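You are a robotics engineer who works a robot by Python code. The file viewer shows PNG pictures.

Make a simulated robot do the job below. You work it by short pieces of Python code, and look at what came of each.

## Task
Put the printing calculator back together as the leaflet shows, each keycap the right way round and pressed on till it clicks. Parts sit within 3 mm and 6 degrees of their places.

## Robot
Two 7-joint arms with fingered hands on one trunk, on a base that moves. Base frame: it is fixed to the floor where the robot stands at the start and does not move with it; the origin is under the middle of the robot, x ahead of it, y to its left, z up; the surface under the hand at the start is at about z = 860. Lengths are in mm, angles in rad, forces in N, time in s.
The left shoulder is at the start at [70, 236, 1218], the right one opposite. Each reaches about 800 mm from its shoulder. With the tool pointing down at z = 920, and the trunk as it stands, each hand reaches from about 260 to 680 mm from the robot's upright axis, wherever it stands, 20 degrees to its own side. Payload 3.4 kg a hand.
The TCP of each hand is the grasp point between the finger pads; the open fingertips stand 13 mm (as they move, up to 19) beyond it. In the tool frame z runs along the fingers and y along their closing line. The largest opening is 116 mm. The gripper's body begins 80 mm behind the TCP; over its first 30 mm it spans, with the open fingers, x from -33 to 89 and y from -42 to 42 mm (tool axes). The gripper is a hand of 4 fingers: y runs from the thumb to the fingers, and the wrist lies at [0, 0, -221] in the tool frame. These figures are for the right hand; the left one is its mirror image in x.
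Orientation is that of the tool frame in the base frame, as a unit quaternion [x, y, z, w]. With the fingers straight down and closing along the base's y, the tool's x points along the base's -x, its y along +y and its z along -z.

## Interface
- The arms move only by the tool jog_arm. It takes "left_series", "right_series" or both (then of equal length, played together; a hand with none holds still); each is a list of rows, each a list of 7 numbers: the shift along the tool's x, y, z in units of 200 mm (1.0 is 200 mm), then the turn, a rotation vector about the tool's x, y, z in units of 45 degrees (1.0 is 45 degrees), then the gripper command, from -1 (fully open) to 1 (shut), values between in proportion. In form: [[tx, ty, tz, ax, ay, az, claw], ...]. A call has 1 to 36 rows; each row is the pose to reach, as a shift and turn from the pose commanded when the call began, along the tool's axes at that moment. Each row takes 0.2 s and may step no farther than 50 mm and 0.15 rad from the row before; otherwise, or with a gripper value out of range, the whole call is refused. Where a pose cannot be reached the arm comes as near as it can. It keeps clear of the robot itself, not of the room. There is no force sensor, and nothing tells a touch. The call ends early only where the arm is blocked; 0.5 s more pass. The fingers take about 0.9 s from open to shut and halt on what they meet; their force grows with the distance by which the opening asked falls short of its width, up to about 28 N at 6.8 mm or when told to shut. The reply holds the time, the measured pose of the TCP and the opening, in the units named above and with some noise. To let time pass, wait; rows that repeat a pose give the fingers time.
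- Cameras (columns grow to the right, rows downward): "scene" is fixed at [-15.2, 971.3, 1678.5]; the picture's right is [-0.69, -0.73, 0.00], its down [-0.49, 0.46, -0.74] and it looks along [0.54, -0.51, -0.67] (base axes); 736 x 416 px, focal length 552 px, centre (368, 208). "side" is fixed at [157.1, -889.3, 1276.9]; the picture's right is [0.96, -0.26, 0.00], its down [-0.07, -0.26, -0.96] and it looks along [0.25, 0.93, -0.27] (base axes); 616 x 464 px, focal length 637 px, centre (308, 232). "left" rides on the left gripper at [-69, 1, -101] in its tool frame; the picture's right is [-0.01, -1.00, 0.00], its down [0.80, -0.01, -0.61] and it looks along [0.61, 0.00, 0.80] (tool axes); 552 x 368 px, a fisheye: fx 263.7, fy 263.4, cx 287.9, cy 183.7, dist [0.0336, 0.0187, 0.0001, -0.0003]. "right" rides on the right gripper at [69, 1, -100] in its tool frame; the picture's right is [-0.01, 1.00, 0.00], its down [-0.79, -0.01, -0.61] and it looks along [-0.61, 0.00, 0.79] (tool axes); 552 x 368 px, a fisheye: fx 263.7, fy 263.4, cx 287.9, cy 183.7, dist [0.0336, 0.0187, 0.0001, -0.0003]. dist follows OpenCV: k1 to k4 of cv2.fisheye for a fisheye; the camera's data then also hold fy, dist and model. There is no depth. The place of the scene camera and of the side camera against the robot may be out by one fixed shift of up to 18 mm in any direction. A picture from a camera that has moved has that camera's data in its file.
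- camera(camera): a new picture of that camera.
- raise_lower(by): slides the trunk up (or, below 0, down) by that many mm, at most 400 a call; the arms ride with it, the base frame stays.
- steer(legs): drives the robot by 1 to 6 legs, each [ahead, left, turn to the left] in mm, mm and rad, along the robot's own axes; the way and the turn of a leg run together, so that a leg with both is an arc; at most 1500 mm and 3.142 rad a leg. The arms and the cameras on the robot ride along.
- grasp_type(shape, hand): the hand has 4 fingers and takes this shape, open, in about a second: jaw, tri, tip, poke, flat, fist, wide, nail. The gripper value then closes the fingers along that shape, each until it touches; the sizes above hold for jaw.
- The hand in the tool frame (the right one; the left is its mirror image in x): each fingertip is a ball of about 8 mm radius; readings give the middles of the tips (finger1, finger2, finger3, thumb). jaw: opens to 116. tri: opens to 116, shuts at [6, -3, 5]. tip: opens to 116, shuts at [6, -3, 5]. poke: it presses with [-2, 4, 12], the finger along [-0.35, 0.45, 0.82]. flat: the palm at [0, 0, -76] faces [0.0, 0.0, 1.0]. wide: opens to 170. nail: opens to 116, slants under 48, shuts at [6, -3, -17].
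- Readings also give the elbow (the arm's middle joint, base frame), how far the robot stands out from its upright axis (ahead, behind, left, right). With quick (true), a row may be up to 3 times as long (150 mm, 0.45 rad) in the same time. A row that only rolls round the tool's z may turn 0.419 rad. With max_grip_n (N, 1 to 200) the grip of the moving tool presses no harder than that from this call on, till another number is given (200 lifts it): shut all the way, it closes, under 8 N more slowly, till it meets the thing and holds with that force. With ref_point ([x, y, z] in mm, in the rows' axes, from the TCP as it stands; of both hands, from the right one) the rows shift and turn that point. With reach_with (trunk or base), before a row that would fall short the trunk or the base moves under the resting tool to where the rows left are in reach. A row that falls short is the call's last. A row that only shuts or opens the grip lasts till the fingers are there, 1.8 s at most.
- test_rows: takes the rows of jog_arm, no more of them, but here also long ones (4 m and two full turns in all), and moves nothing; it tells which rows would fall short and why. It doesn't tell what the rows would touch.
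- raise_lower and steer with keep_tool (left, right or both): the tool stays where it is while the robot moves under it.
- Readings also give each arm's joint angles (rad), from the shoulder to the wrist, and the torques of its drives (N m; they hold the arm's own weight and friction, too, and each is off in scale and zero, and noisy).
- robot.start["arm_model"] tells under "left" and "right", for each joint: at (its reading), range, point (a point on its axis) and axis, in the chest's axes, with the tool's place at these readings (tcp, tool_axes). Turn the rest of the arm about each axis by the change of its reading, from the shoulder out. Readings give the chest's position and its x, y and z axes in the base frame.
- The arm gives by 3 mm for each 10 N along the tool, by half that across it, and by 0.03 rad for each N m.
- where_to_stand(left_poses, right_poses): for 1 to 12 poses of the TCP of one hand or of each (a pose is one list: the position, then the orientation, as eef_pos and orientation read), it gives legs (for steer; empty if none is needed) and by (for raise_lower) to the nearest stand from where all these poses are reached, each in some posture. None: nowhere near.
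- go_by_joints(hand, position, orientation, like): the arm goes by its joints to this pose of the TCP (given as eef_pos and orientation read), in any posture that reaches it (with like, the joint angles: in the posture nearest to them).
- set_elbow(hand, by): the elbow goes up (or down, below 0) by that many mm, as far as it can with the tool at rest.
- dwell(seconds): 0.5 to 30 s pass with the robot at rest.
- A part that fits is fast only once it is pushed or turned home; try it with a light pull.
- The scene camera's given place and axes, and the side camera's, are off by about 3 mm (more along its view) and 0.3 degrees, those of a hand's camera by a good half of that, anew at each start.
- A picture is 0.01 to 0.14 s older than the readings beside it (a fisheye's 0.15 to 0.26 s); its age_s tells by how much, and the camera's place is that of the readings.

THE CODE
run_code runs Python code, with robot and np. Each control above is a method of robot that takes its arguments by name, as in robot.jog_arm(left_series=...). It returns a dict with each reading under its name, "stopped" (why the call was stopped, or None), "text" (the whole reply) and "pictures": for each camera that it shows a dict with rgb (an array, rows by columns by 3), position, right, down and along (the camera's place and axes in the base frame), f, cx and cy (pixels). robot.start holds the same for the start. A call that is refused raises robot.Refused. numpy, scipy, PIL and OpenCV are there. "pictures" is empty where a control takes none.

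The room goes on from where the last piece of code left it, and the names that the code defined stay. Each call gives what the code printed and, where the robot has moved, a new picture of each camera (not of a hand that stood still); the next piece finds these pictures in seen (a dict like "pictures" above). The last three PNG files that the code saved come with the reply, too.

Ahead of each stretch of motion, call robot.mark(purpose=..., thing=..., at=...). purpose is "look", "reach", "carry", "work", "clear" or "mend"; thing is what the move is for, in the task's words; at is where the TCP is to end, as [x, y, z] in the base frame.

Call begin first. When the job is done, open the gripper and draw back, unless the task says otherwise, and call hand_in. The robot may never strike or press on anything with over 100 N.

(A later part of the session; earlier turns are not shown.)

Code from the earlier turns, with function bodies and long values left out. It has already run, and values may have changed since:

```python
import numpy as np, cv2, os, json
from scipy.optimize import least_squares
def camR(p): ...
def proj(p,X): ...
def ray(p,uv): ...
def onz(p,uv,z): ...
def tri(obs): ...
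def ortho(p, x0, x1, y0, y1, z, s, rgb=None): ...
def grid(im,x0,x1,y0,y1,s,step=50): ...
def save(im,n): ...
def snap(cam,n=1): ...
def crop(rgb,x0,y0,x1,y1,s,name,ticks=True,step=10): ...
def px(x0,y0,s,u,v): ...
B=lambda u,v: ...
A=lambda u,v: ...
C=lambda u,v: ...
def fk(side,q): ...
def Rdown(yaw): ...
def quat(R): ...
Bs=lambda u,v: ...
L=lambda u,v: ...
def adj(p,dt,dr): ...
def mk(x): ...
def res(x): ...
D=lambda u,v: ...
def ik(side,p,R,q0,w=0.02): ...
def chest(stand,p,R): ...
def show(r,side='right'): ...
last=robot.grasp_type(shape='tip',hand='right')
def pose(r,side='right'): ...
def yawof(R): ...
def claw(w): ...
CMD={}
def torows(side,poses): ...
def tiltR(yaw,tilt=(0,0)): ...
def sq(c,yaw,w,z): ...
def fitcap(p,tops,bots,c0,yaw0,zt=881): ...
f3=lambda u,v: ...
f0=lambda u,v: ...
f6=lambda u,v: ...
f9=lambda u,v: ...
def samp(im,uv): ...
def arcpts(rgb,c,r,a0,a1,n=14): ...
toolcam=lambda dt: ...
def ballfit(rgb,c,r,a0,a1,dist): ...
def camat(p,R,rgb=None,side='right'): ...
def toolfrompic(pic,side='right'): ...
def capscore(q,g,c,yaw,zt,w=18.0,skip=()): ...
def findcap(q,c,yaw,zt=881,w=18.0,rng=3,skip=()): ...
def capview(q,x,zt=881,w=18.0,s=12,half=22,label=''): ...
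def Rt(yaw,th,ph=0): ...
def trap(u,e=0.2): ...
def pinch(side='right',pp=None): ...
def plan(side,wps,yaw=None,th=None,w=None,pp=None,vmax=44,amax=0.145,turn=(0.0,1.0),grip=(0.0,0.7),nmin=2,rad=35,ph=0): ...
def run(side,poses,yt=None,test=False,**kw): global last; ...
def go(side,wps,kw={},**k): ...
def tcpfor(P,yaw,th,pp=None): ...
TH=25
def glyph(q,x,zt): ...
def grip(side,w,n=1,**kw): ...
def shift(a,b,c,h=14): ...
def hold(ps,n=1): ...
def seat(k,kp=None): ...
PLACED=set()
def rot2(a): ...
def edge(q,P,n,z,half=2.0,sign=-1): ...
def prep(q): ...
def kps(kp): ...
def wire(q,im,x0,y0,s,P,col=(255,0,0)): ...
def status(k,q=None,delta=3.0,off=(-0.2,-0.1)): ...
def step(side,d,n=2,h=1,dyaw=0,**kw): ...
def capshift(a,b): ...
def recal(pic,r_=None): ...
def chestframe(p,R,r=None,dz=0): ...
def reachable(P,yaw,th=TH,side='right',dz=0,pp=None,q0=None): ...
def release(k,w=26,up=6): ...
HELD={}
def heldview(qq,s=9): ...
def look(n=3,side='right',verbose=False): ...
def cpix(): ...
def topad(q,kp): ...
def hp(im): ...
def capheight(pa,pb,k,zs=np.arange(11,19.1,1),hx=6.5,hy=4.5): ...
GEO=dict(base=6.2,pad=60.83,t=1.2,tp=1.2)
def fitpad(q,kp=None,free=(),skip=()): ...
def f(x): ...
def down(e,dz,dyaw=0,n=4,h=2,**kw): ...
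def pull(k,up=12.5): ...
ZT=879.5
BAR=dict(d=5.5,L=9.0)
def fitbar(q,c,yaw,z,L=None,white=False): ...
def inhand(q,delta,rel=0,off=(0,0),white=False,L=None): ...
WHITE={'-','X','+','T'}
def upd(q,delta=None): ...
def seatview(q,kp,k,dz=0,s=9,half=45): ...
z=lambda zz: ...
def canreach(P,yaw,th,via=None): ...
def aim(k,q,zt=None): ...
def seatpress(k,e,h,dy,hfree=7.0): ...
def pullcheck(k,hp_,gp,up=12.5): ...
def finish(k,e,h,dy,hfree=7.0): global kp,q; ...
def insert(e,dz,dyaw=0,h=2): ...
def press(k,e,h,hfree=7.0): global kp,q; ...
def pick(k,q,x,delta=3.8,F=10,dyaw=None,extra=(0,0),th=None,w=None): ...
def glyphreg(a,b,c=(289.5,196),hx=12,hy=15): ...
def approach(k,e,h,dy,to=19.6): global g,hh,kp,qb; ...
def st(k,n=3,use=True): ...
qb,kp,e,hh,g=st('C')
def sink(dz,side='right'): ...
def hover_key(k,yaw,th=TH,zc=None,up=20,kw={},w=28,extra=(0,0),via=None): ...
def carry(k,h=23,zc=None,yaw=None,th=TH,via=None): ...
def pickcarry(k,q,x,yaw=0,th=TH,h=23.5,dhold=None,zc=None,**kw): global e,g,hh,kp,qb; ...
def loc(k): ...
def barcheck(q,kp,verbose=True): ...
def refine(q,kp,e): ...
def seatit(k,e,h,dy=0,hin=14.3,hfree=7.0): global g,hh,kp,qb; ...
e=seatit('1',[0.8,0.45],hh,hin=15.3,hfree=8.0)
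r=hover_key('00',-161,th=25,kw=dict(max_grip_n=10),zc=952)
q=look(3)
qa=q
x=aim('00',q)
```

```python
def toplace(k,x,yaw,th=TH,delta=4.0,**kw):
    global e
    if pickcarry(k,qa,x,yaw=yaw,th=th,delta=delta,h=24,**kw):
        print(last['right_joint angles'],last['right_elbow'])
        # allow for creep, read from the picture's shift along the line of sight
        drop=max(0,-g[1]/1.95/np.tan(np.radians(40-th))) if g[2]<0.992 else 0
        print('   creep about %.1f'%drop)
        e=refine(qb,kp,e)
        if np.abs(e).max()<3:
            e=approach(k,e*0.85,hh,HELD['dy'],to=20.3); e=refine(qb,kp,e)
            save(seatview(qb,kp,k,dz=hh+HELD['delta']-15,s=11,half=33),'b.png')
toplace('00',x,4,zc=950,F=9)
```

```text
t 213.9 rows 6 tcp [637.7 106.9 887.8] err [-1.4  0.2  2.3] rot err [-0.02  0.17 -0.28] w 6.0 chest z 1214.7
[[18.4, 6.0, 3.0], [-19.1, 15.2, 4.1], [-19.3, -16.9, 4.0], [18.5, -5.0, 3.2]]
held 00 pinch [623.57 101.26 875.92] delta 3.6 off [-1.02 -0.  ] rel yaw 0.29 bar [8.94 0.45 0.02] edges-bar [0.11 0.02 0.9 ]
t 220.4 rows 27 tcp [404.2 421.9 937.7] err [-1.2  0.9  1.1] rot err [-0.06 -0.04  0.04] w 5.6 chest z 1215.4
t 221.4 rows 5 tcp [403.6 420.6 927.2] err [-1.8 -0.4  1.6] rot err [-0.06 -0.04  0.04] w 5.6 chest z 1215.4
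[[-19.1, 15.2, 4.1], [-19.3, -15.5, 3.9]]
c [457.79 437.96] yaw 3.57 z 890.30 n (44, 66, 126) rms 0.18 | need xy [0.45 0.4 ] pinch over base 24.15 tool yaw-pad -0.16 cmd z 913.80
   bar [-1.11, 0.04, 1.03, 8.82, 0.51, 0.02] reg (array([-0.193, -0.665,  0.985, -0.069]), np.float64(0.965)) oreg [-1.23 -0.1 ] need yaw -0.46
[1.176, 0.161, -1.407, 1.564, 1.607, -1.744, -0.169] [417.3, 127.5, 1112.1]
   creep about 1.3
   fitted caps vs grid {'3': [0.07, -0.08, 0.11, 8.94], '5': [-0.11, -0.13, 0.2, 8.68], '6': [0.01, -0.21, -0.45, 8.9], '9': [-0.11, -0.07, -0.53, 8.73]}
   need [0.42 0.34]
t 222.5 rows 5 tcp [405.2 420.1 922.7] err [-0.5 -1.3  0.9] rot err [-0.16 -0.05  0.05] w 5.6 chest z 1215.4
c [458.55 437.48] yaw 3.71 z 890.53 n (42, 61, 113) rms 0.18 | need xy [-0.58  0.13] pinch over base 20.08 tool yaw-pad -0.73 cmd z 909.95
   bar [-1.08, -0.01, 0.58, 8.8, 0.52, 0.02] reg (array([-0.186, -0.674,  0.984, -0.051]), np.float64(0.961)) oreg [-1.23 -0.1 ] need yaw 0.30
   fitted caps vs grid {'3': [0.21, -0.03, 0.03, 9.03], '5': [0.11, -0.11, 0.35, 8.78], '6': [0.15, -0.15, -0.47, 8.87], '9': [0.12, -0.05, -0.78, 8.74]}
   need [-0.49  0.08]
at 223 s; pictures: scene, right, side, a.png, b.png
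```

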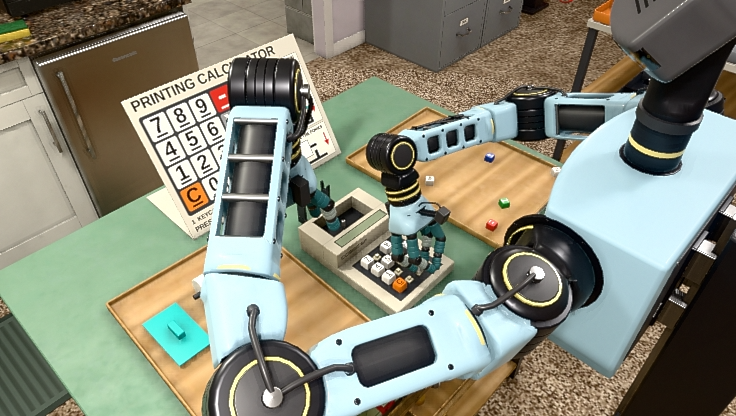

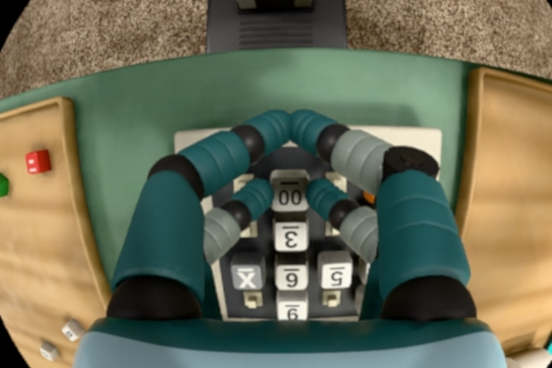

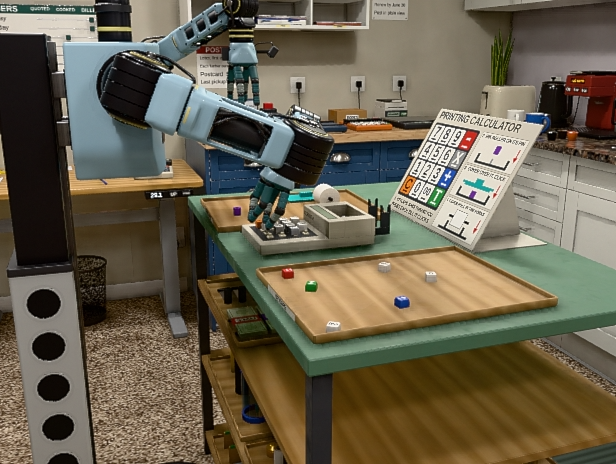

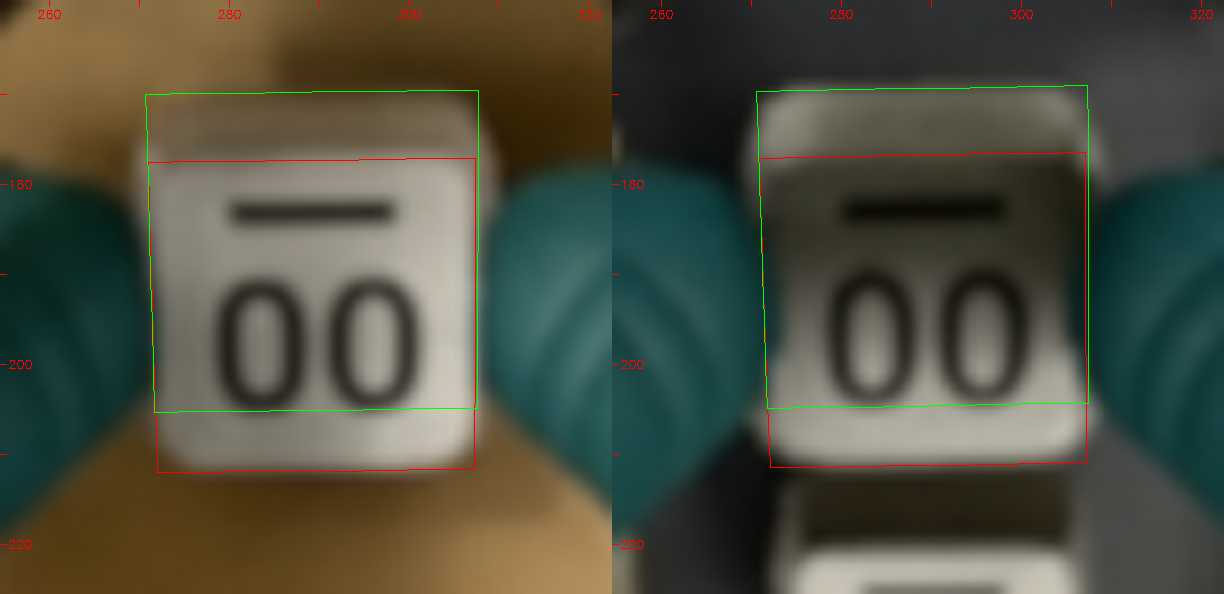

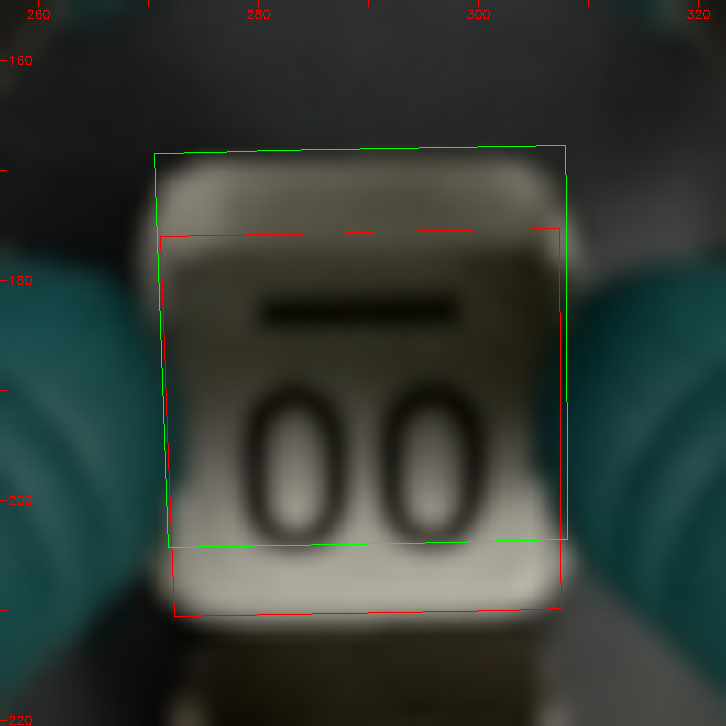

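```python
e=seatit('00',[-0.5,0.08],hh,hin=14.6,hfree=7.2)
```

```text
t 223.7 rows 5 tcp [403.8 420.7 917. ] err [-1.4 -0.8  0.7] rot err [-0.19 -0.05 -0.06] w 5.6 chest z 1215.4
   torques [13.17, -1.42, 5.2, 4.31, 0.56, 0.29, 0.12]
c [458.33 437.64] yaw 3.78 z 890.85 n (50, 33, 94) rms 0.19 | need xy [ 0.44 -0.14] pinch over base 13.52 tool yaw-pad -0.90 cmd z 904.47
   bar [-1.18, 0.01, 0.66, 8.84, 0.55, 0.02] reg (array([-0.191, -0.772,  0.99 , -0.059]), np.float64(0.968)) oreg [-1.28 -0.1 ] need yaw 0.43
   fitted caps vs grid {'3': [-0.23, -0.12, -0.34, 8.8], '5': [-0.27, -0.46, -0.81, 8.73], '6': [-0.3, -0.23, -0.95, 8.81], '9': [-0.45, -0.3, -1.08, 8.71], 'X': [-0.4, 0.09, 1.47, 9.29]}
   need [ 0.27 -0.29]
t 224.6 rows 4 tcp [403.8 422.4 912.2] err [-1.5  1.1  2.2] rot err [-0.19 -0.05 -0.06] w 5.6 chest z 1215.4
   torques [12.22, -1.55, 4.55, 3.11, 0.21, 0.49, 0.08]
c [457.76 438.71] yaw 3.75 z 890.46 n (51, 19, 82) rms 0.19 | need xy [ 0.22 -0.26] pinch over base 8.89 tool yaw-pad -0.87 cmd z 898.15
   bar [-1.03, -0.01, 0.49, 8.88, 0.46, 0.03] reg (array([-0.232, -0.464,  0.987,  0.127]), np.float64(0.976)) oreg [-1.13 -0.12] need yaw 0.39
t 225.9 rows 5 tcp [404.8 420.6 924.2] err [-0.5 -0.7  1.7] rot err [-0.08  0.07 -0.08] w 5.0 chest z 1215.4
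    [[-18.7, 13.1, 2.9], [-18.8, -13.0, 4.2]] 14.4
   pull: hand rose 10.9, cap rose 2.5 (3 to 4 = key travel), fit 0.97; bar vs seat [0.28 0.1  0.17 8.84 0.47 0.07]
at 226 s; pictures: scene, side, a.png
```

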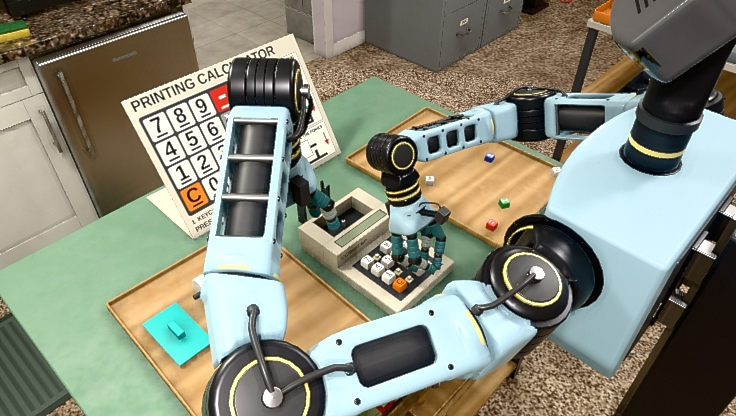

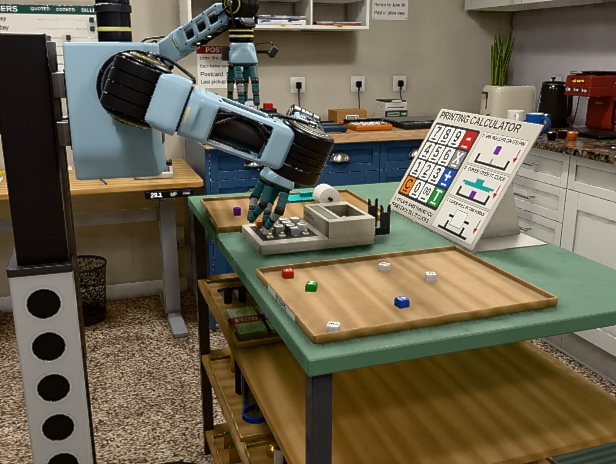

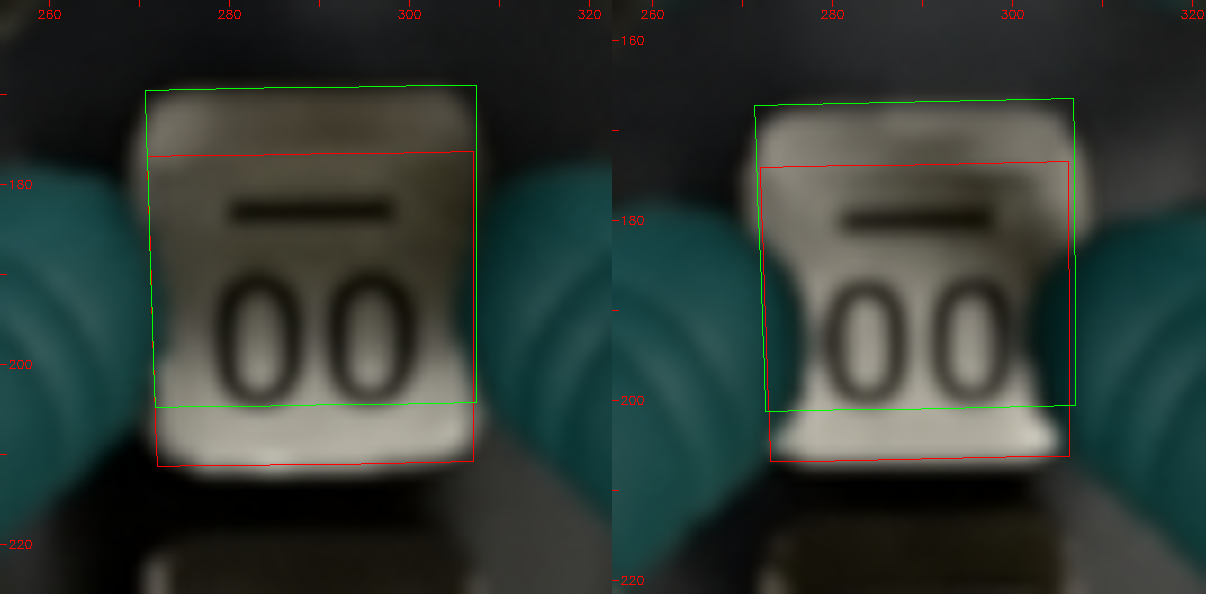

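```python
PLACED.add('00')
_fitpad=fitpad
def fitpad(q,kp=None,free=(),skip=()):
    kp=_fitpad(q,kp,free,skip); pp_=topad(q,kp); U=[];L_=[]
    for k in PLACED:
        if k in WHITE or k in skip: continue
        try:
            with np.errstate(all='ignore'): b=fitbar(pp_,loc(k),0,15.1)
        except Exception: continue
        d=b[:2]-loc(k)
        if b[5]<0.05 and abs(b[3]-8.85)<0.3 and np.abs(d).max()<1.3 and abs(b[2])<3:
            U.append(proj(pp_,[*(b[:2]-rot2(b[2])@[BAR['d'],0]),15.1])[0]); L_.append(loc(k)-[BAR['d']-0.05,0])
    if U:
        D=ray(q,np.array(U)); o_=q['position']; L_=np.array(L_); rs=kp['resid']
        def f(x):
            X=o_[:2]+D[:,:2]*((x[3]+15.1-o_[2])/D[:,2])[:,None]
            return np.r_[rs(x,GEO),np.tile(((X-x[:2])@rot2(x[2])-L_).ravel(),8)]
        o=least_squares(f,[*kp['c'],kp['yaw'],kp['z']],loss='cauchy',f_scale=0.25)
        kp['c'],kp['yaw'],kp['z']=o.x[:2],o.x[2],o.x[3]
    kp['n']=kp['n']+(len(U),)
    return kp
def refine(q,kp,e):
    with np.errstate(all='ignore'): bc=barcheck(q,kp,verbose=False)
    bc={k:v for k,v in bc.items() if k not in WHITE}; print('   caps vs grid',{k:v[:2].tolist() for k,v in bc.items()})
    if bc: e=e+0.4*rot2(kp['yaw'])@(np.median([v[:2] for v in bc.values()],0)-[.05,0])
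    print('   need',e.round(2)); return e
r=hover_key('T',-24,th=27,kw=dict(max_grip_n=10),zc=940)
q=look(3); qa=q; x=aim('T',q); print(r['right_joint angles'],r['right_elbow'])
save(capview(q,x,zt=ZT,s=6,half=60,w=17.7),'a.png')
```

```text
t 229.1 rows 10 tcp [424.1 130.8 921.6] err [ 0.3 -0.3  0.7] rot err [-0.01 -0.06  0.27] w 28.5 chest z 1213.0
t 230.2 rows 5 tcp [423.5 130.6 913.2] err [-0.3 -0.5  1.3] rot err [-0.09  0.1   0.28] w 28.5 chest z 1213.0
T edges [436.28 125.24  64.18] bar [436.9  125.31  63.84   9.73   0.86   0.01] pinch [437.33 124.82 899.6 ] tool yaw -23.76
[0.967, 1.196, -1.206, 1.969, 1.735, -1.637, -0.367] [284.6, -105.9, 1151.5]
at 230 s; pictures: scene, right, side, a.png
```

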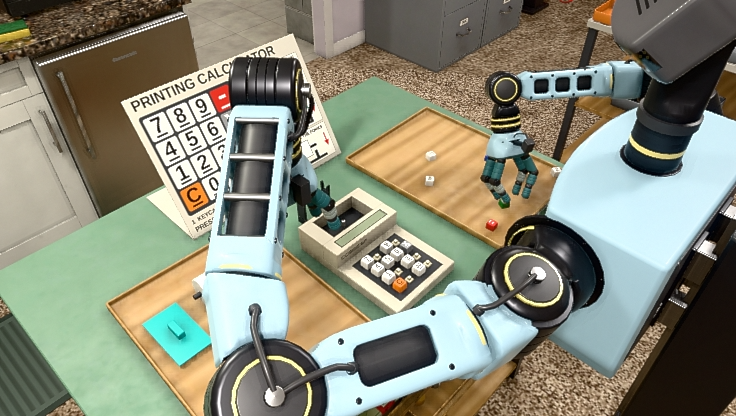

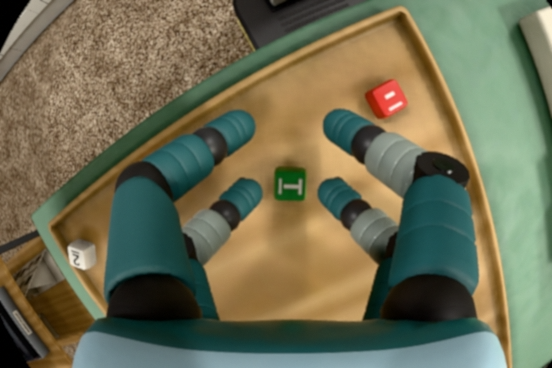

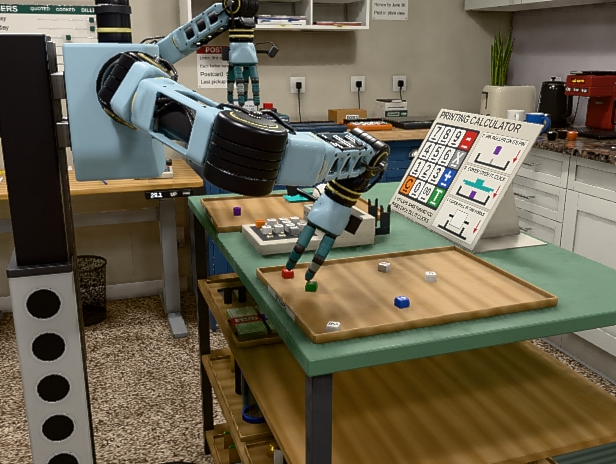

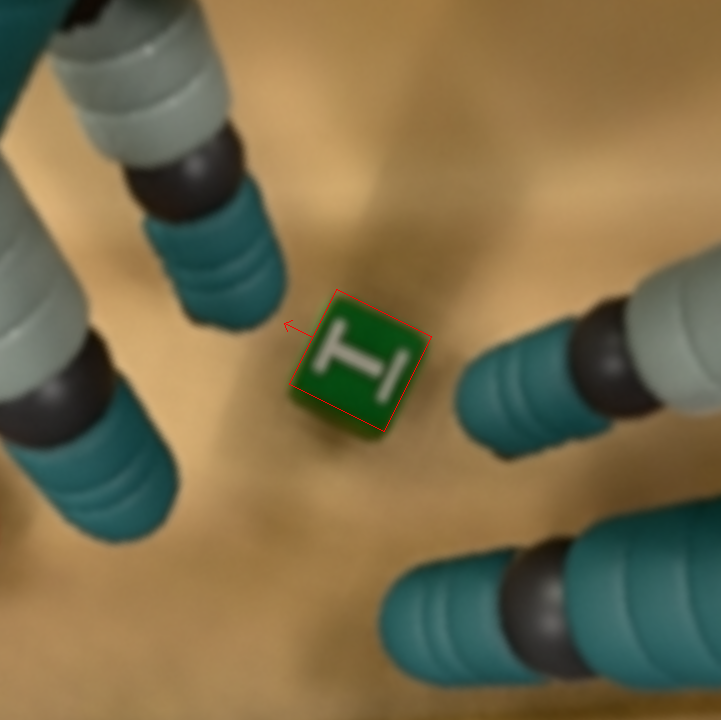

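```python
toplace('T',x,-86,th=27,F=9,zc=942)
```

```text
t 233.1 rows 6 tcp [423.3 131.8 888.6] err [-0.3 -0.3  0.8] rot err [-0.07  0.21 -0.  ] w 7.1 chest z 1213.0
[[18.5, 5.9, 3.5], [-18.7, 14.9, 3.6], [-19.1, -14.4, 4.9], [18.8, -6.6, 3.1]]
held T pinch [436.5  125.83 875.77] delta 3.7 off [0.31 0.26] rel yaw 89.52 bar [9.78 0.84 0.01] edges-bar [-1.11 -1.68  0.64]
t 237.6 rows 11 tcp [420.3 411.3 938.6] err [0.2 1.1 1.4] rot err [-0.25  0.01  0.27] w 7.0 chest z 1216.1
t 239.4 rows 5 tcp [419.8 410.9 927.4] err [-0.3  0.7  1.2] rot err [-0.25  0.01  0.27] w 7.0 chest z 1216.4
[[-18.7, 14.9, 3.6], [-19.3, -15.5, 3.7]]
c [459.4  438.65] yaw 3.68 z 891.54 n (64, 141, 207, 5) rms 0.12 | need xy [-0.17 -0.12] pinch over base 23.53 tool yaw-pad -89.29 cmd z 913.80
   bar [0.33, 0.46, 89.28, 9.8, 0.79, 0.02] reg (array([ 0.183, -0.178,  0.994,  0.22 ]), np.float64(0.994)) oreg [0.34 0.35] need yaw -0.01
[1.033, 0.609, -1.365, 2.136, 1.206, -1.237, 1.421] [379.7, 11.8, 1095.8]
   creep about 0.0
   caps vs grid {'1': [0.04, -0.27], '4': [0.03, -0.35], '5': [0.02, -0.02], '7': [0.04, -0.25], 'C': [0.13, -0.23]}
   need [-0.17 -0.22]
t 241.7 rows 5 tcp [418.8 410.5 923.8] err [-1.2  0.5  0.9] rot err [-0.25  0.01  0.28] w 7.0 chest z 1216.4
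   pictures: [[419.0, 425.7, 1043.3], [419.0, 425.7, 1043.4], [419.0, 425.7, 1043.4], [419.0, 425.7, 1043.4]]
c [459.22 438.23] yaw 3.76 z 890.16 n (64, 140, 205, 4) rms 0.12 | need xy [0.17 0.31] pinch over base 19.48 tool yaw-pad -89.30 cmd z 910.57
   bar [0.33, 0.45, 89.26, 9.76, 0.79, 0.02] reg (array([ 0.185, -0.194,  0.994,  0.251]), np.float64(0.994)) oreg [0.33 0.35] need yaw 0.04
   caps vs grid {'1': [0.09, -0.12], '4': [0.05, -0.27], '5': [0.02, -0.06], '7': [0.02, -0.2], 'C': [0.15, -0.24]}
   need [0.18 0.23]
at 243 s; pictures: scene, right, side, a.png, b.png
```

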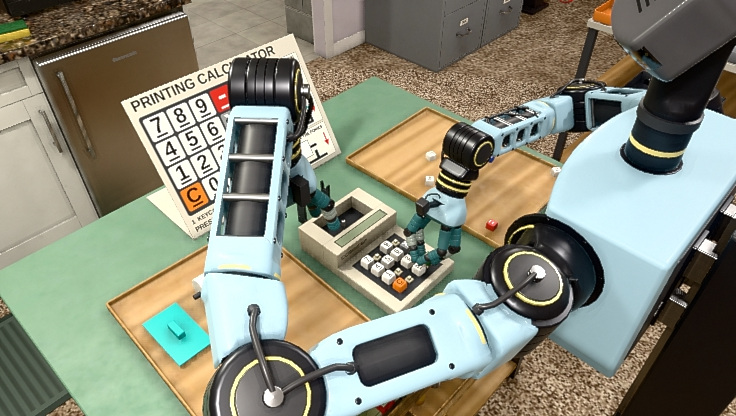

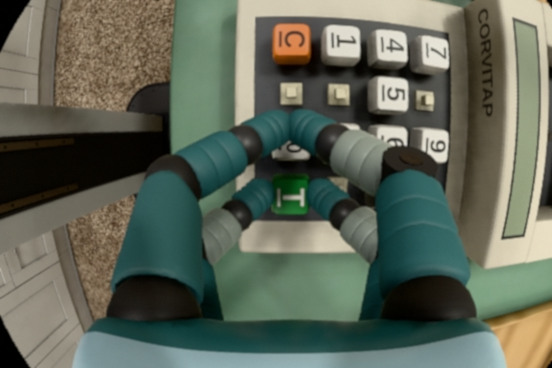

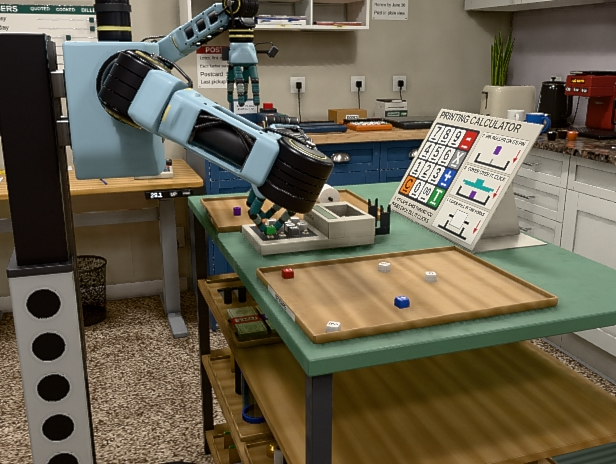

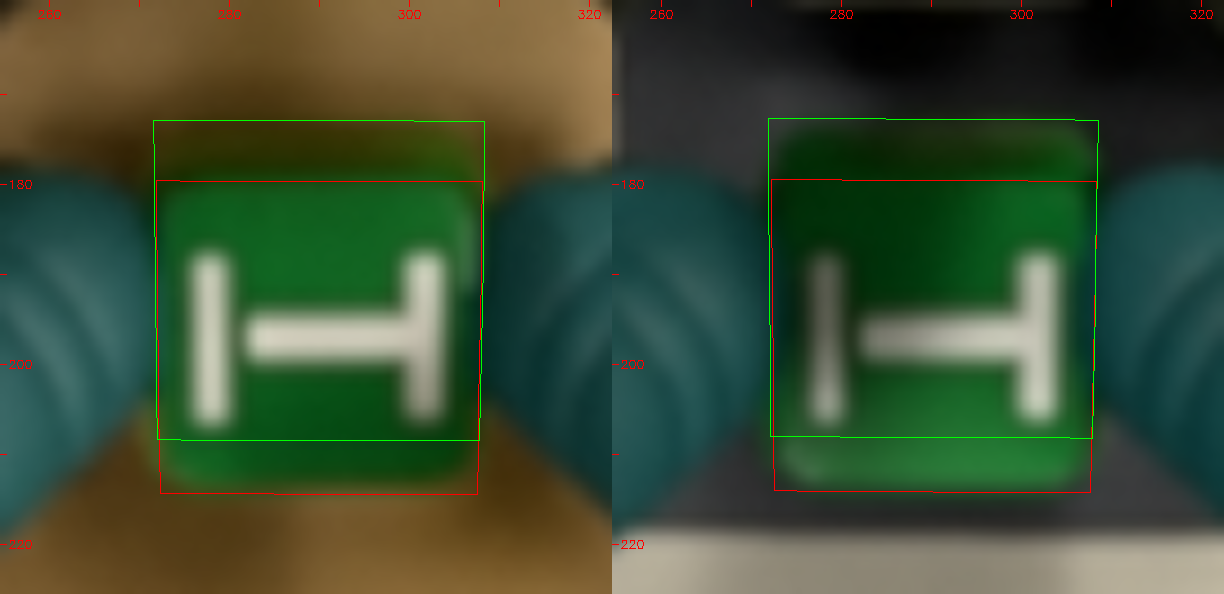

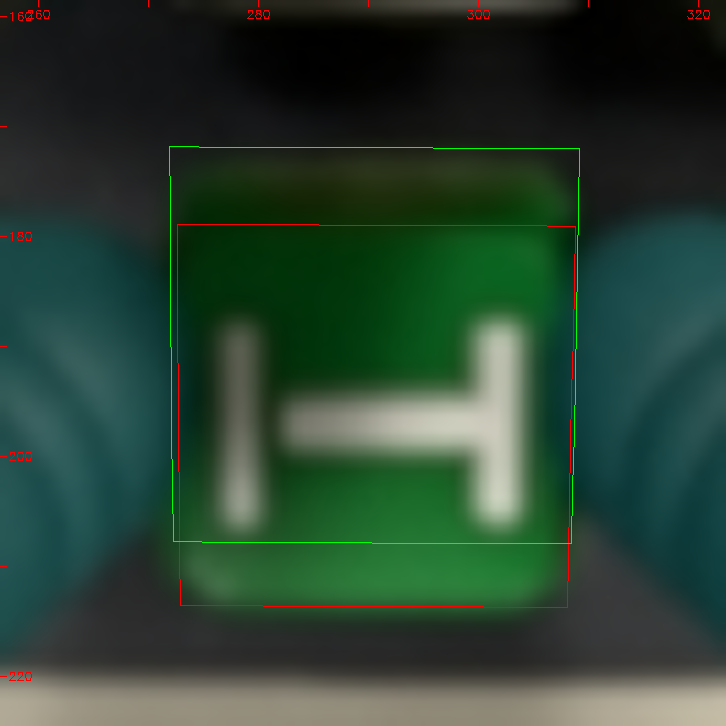

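```python
e=seatit('T',[0.25,0.25],hh,hin=14.4,hfree=7.0)
```

```text
t 244.9 rows 5 tcp [420.2 410.6 919.2] err [-0.   0.4  1.3] rot err [-0.25  0.01  0.28] w 7.0 chest z 1216.4
   torques [10.6, -0.04, 4.89, 3.91, -0.03, 0.74, 0.08]
   pictures: [[419.7, 427.7, 1039.0], [419.7, 427.7, 1039.0], [419.8, 427.7, 1039.0], [419.8, 427.6, 1039.0], [419.8, 427.7, 1039.0], [419.8, 427.7, 1039.0], [419.8, 427.6, 1039.0], [419.8, 427.6, 1039.0], [419.8, 427.6, 1039.0]]
c [459.42 439.64] yaw 3.68 z 890.44 n (63, 144, 210, 5) rms 0.13 | need xy [-0.33 -0.1 ] pinch over base 14.84 tool yaw-pad -89.28 cmd z 905.49
   bar [0.31, 0.4, 89.21, 9.78, 0.8, 0.02] reg (array([ 0.124, -0.19 ,  0.994,  0.268]), np.float64(0.995)) oreg [0.33 0.32] need yaw 0.04
   caps vs grid {'1': [0.11, -0.34], '4': [0.03, -0.14], '5': [0.04, -0.11], '7': [0.05, -0.19], 'C': [0.11, -0.21]}
   need [-0.33 -0.18]
t 248.9 rows 4 tcp [420.4 408.6 910.9] err [ 0.3 -1.5  0.9] rot err [-0.25  0.01  0.28] w 7.0 chest z 1216.5
   torques [9.67, 0.62, 3.85, 3.32, -0.14, 0.27, 0.12]
c [459.41 437.8 ] yaw 3.68 z 890.60 n (64, 147, 212, 5) rms 0.13 | need xy [-0.1   0.08] pinch over base 8.19 tool yaw-pad -89.27 cmd z 897.65
   bar [0.45, 0.43, 89.45, 9.73, 0.77, 0.02] reg (array([0.259, 0.072, 0.995, 0.132]), np.float64(0.992)) oreg [0.47 0.39] need yaw 0.04
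t 253.0 rows 5 tcp [419.  411.3 923.9] err [-1.1  1.2  1.4] rot err [-0.25  0.01  0.28] w 4.0 chest z 1216.4
    [[-18.7, 13.7, 4.4], [-19.4, -13.6, 3.6]] 11.51
   pull: hand rose 11.3, cap rose -2.3 (3 to 4 = key travel), fit 0.81; bar vs seat [ 66.3  119.29 -37.03 261.89   0.48   0.  ]
at 253 s; pictures: scene, side, a.png
```

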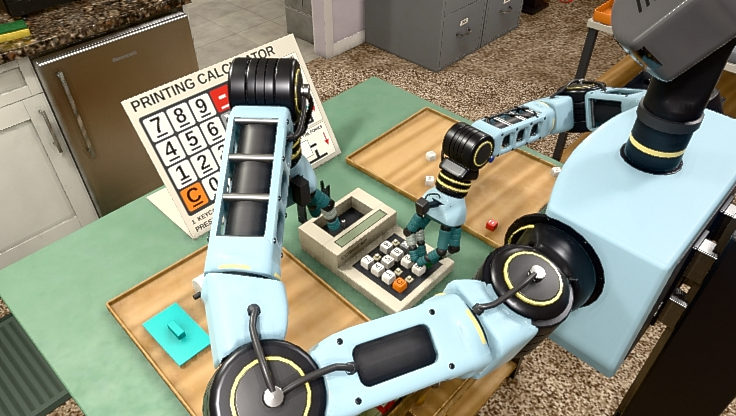

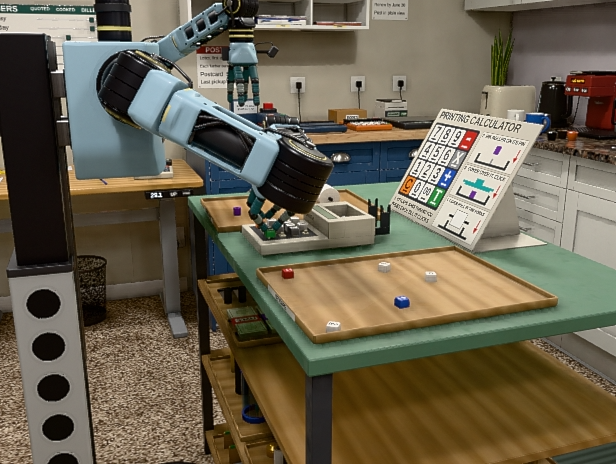

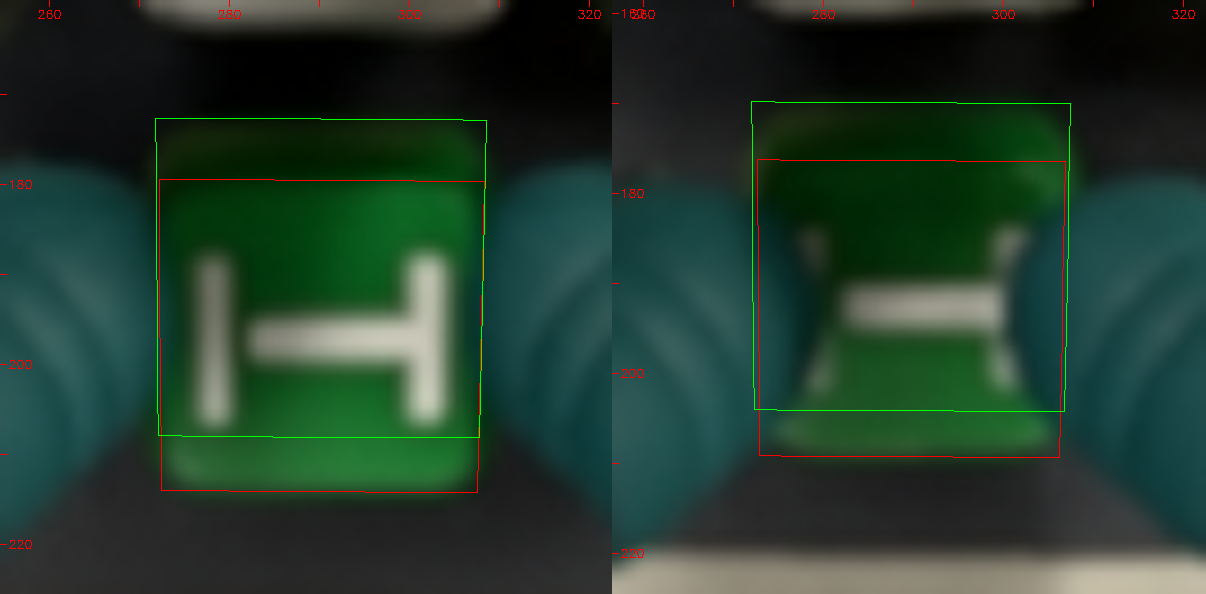

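```python
PLACED.add('T')
r=hover_key('0',-194,th=27,kw=dict(max_grip_n=10),zc=948)
q=look(3); qa=q; x=aim('0',q); print(r['right_joint angles'],r['right_elbow'])
save(capview(q,x,zt=ZT,s=6,half=60,w=17.7),'a.png')
```

```text
t 256.9 rows 17 tcp [676.7 107.7 922.9] err [-0.9 -2.7  2. ] rot err [0.13 0.09 0.21] w 27.6 chest z 1212.3
t 258.0 rows 5 tcp [676.1 109.  914.7] err [-1.5 -1.4  2.8] rot err [0.11 0.09 0.32] w 27.6 chest z 1212.3
0 edges [ 663.84  114.52 -104.04] bar [ 663.48  114.33 -105.83    8.83    0.51    0.02] pinch [662.03 112.64 901.2 ] tool yaw 166.31
[1.002, 0.906, -1.141, 1.693, 0.826, -1.326, 2.621] [337.2, -57.4, 1119.9]
at 258 s; pictures: scene, right, side, a.png
```

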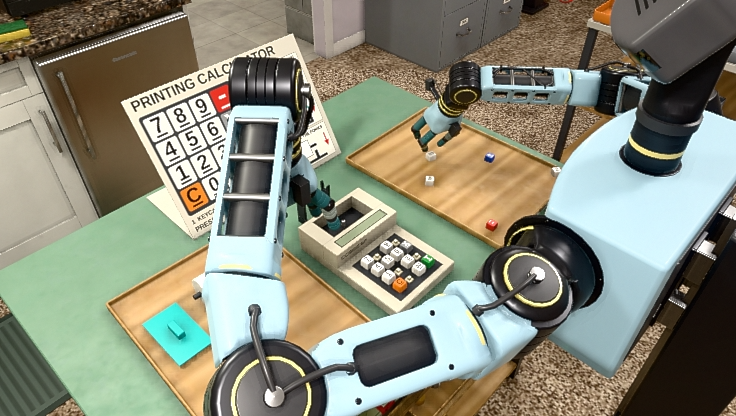

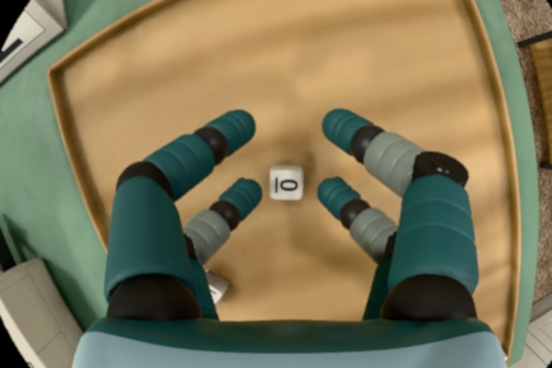

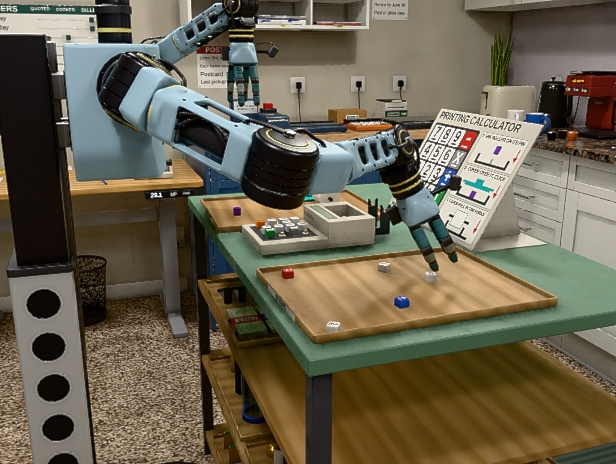

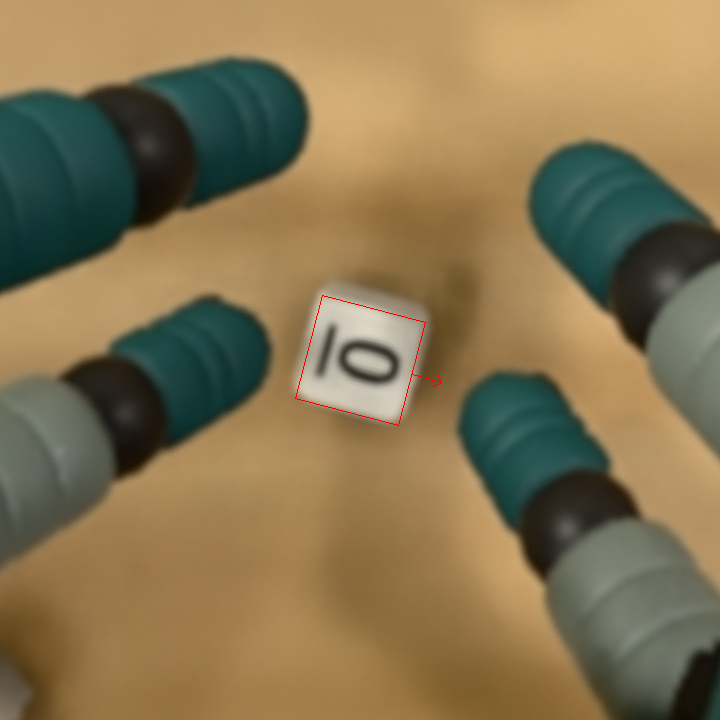

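```python
toplace('0',x,-86,th=27,F=9,zc=946)
```

```text
t 260.9 rows 6 tcp [677.3 112.3 889.3] err [-1.6  0.6  3.1] rot err [-0.12 -0.05 -0.03] w 5.2 chest z 1212.3
[[18.2, 5.3, 4.5], [-18.6, 16.9, 4.1], [-18.8, -14.5, 4.4], [19.0, -4.9, 4.5]]
held 0 pinch [663.84 115.83 876.29] delta 3.2 off [-0.42  1.51] rel yaw 89.41 bar [8.85 0.55 0.04] edges-bar [ 0.15  0.09 -1.92]
t 265.0 rows 18 tcp [414.1 462.5 938.3] err [-1.3 -0.7  1.1] rot err [0.01 0.12 0.1 ] w 6.2 chest z 1214.6
t 266.0 rows 5 tcp [413.9 461.3 926.8] err [-1.5 -1.9  0.6] rot err [-0.1   0.21  0.04] w 6.2 chest z 1214.6
[[-18.6, 16.9, 4.1], [-18.8, -14.5, 4.4]]
c [458.96 437.58] yaw 3.70 z 890.69 n (22, 129, 159, 2) rms 0.10 | need xy [1.04 0.54] pinch over base 23.25 tool yaw-pad -89.37 cmd z 913.80
   bar [-0.62, 1.35, 89.6, 9.09, 0.56, 0.02] reg (array([-0.339, -0.426,  0.998,  0.22 ]), np.float64(0.984)) oreg [-0.52  1.35] need yaw 0.01
[1.065, 0.419, -1.407, 2.023, 1.162, -1.248, 1.504] [395.2, 60.5, 1092.0]
   creep about 0.0
   caps vs grid {'00': [0.27, -0.01], '3': [0.14, 0.15]}
   need [1.1  0.57]
t 267.1 rows 5 tcp [414.  463.4 924. ] err [-2.4 -0.3  0.8] rot err [-0.08  0.23 -0.05] w 6.2 chest z 1214.6
c [458.98 439.03] yaw 3.61 z 890.51 n (28, 127, 162, 2) rms 0.11 | need xy [0.52 0.16] pinch over base 20.38 tool yaw-pad -89.35 cmd z 910.85
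   bar [-0.62, 1.35, 89.63, 9.1, 0.56, 0.03] reg (array([-0.343, -0.429,  0.998,  0.239]), np.float64(0.983)) oreg [-0.52  1.35] need yaw -0.01
   caps vs grid {'00': [0.22, 0.1], '3': [0.15, 0.01]}
   need [0.57 0.19]
at 267 s; pictures: scene, right, side, a.png, b.png
```

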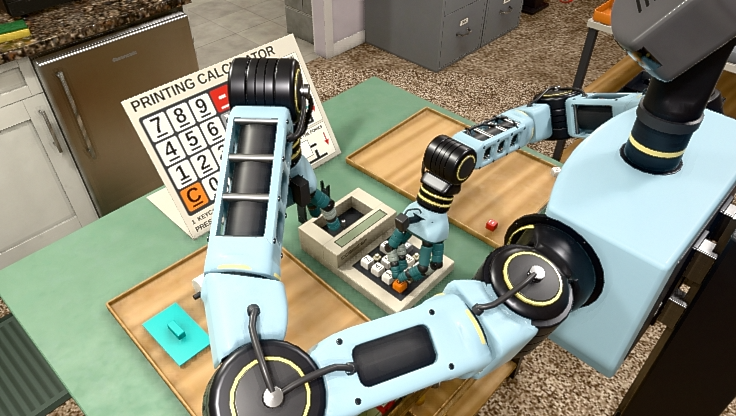

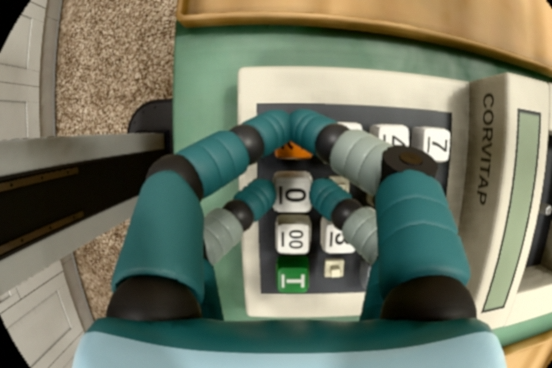

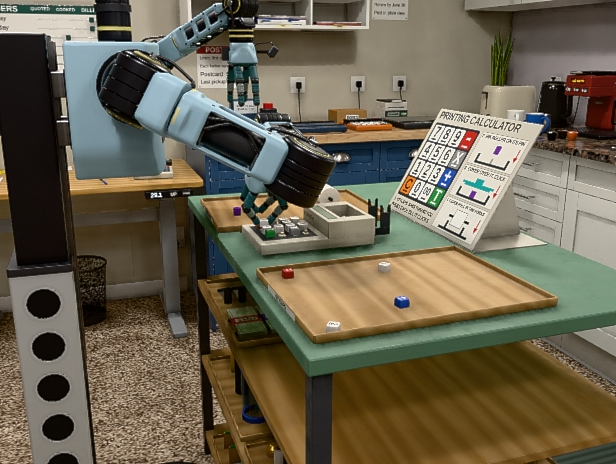

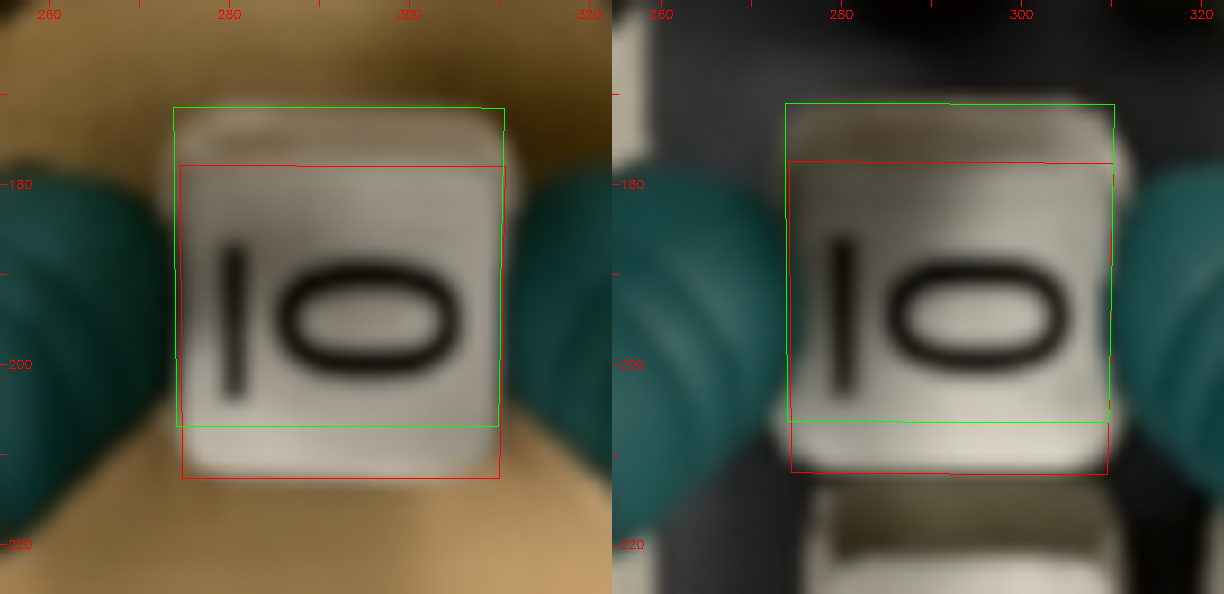

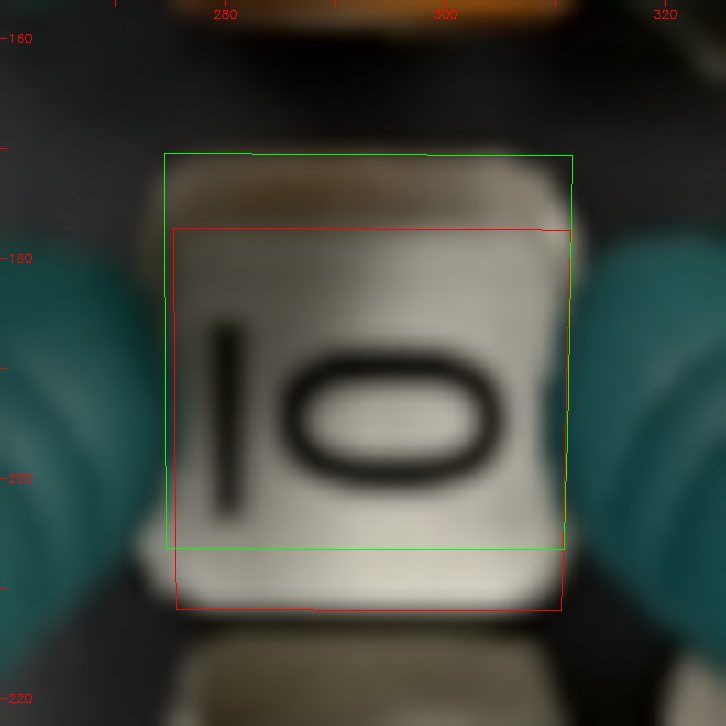

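```python
e=seatit('0',[0.4,0.15],hh,hin=14.6,hfree=7.0)
```

```text
t 268.2 rows 5 tcp [415.2 462.1 918.9] err [-1.6 -1.8  1.5] rot err [-0.08  0.23 -0.05] w 6.2 chest z 1214.6
   torques [11.56, -0.21, 4.91, 4.52, -0.13, 0.71, 0.08]
c [458.69 436.8 ] yaw 3.61 z 889.63 n (28, 128, 165, 3) rms 0.10 | need xy [-0.72 -0.18] pinch over base 16.29 tool yaw-pad -89.30 cmd z 905.06
   bar [-0.62, 1.36, 89.55, 9.13, 0.54, 0.02] reg (array([-0.345, -0.428,  0.998,  0.236]), np.float64(0.983)) oreg [-0.52  1.35] need yaw -0.02
   caps vs grid {'00': [0.17, 0.08], '3': [0.11, 0.0]}
   need [-0.69 -0.17]
NOT PRESSED
at 268 s; pictures: scene, right, side, a.png
```

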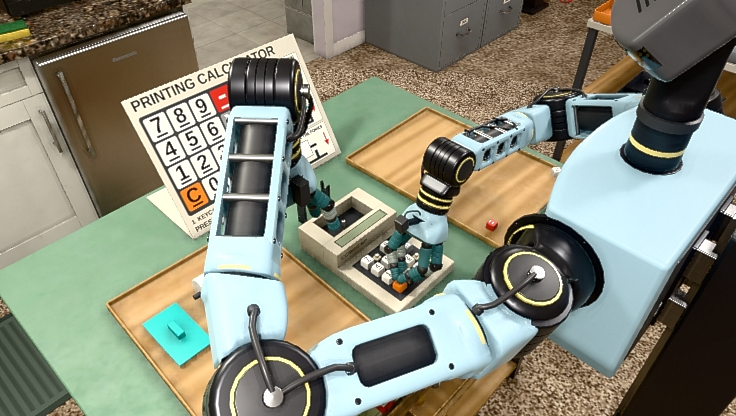

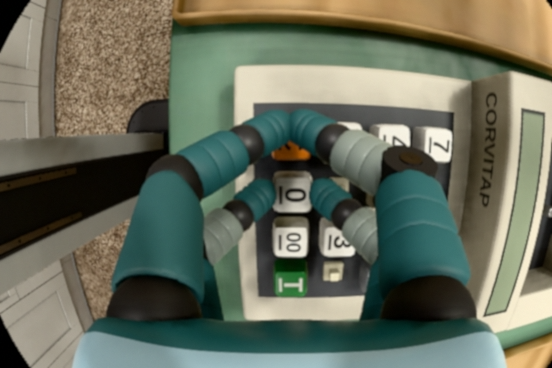

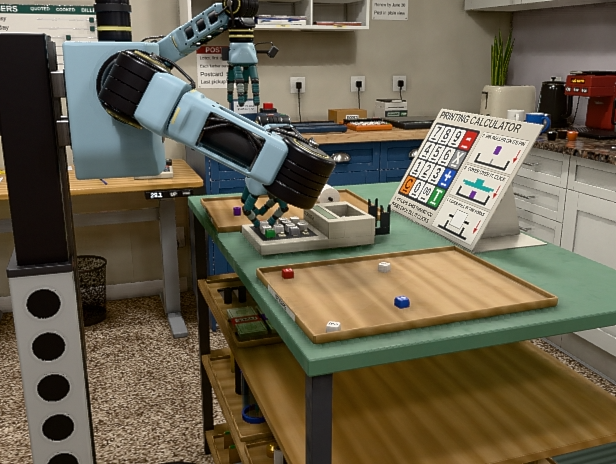

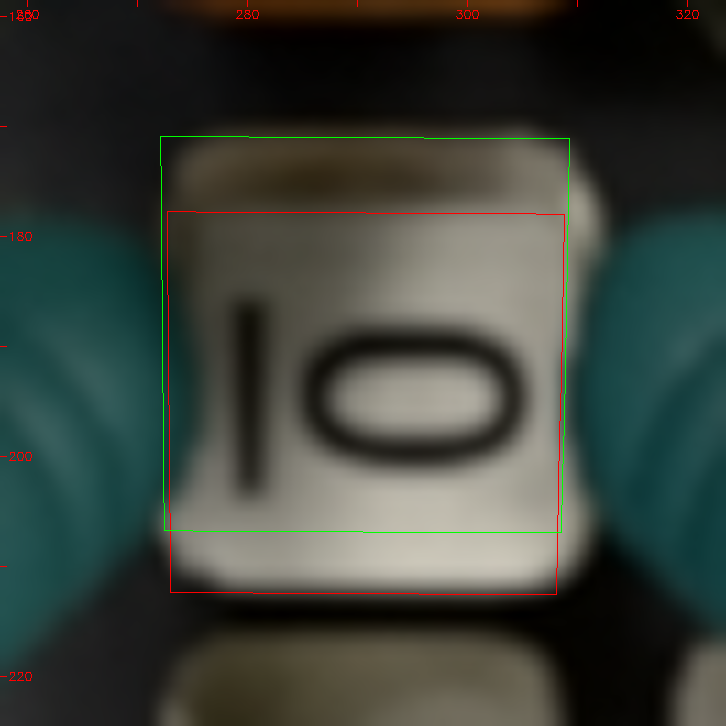

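```python
c=CMD['right']; E=np.array([-0.55,-0.1,0]); g0=g.copy()
r=run('right',[(c['p']+E+[0,0,z],c['R'],c['c']) for z in(-0.4,-1.2,-1.2,-1.2)]); print(r['right_joint torques'])
qb,kp,e,hh,g=st('0'); e=refine(qb,kp,e)
if np.abs(e).max()<0.7 and np.abs(g[:2]-g0[:2]).max()<0.5 and hh<15.2: press('0',e*0.5,hh,hfree=7.0)
```

```text
t 269.1 rows 4 tcp [415.4 462.8 917.5] err [-0.8 -1.   1.3] rot err [0.01 0.12 0.09] w 5.6 chest z 1214.6
[11.86, -0.76, 5.34, 4.06, -0.19, 0.65, 0.1]
c [458.97 437.36] yaw 3.69 z 891.05 n (29, 129, 167, 2) rms 0.10 | need xy [-0.48  0.02] pinch over base 13.25 tool yaw-pad -89.34 cmd z 903.86
   bar [-0.6, 1.26, 89.45, 9.07, 0.49, 0.03] reg (array([-0.546, -0.433,  1.   ,  0.104]), np.float64(0.982)) oreg [-0.53  1.25] need yaw -0.02
   caps vs grid {'00': [0.19, -0.02], '3': [0.1, -0.07]}
   need [-0.44  0.  ]
t 270.2 rows 4 tcp [415.7 462.8 911.7] err [-0.3 -1.   1.7] rot err [0.01 0.12 0.09] w 5.9 chest z 1214.7
   torques [10.77, -0.57, 4.58, 4.1, 0.15, 0.51, 0.11]
c [459.3  438.09] yaw 3.68 z 890.87 n (24, 131, 165, 3) rms 0.09 | need xy [-0.01  0.11] pinch over base 8.07 tool yaw-pad -89.32 cmd z 897.62
   bar [-0.29, 1.25, 89.42, 8.87, 0.48, 0.03] reg (array([-0.506,  0.226,  0.999,  0.025]), np.float64(0.988)) oreg [-0.19  1.27] need yaw -0.04
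t 271.5 rows 5 tcp [416.  462.5 921.7] err [ 0.  -1.3 -0.8] rot err [ 0.    0.16 -0.07] w 4.8 chest z 1214.6
    [[-18.9, 15.3, 3.7], [-18.8, -13.5, 4.7]] 12.42
numpy/_core/_methods.py:222: RuntimeWarning: Degrees of freedom <= 0 for slice
  ret = _var(a, axis=axis, dtype=dtype, out=out, ddof=ddof,
   pull: hand rose 10.4, cap rose 3.7 (3 to 4 = key travel), fit 0.98; bar vs seat [-0.4   0.36  3.47  8.8   1.44  0.01]
at 272 s; pictures: scene, right, side, a.png
```

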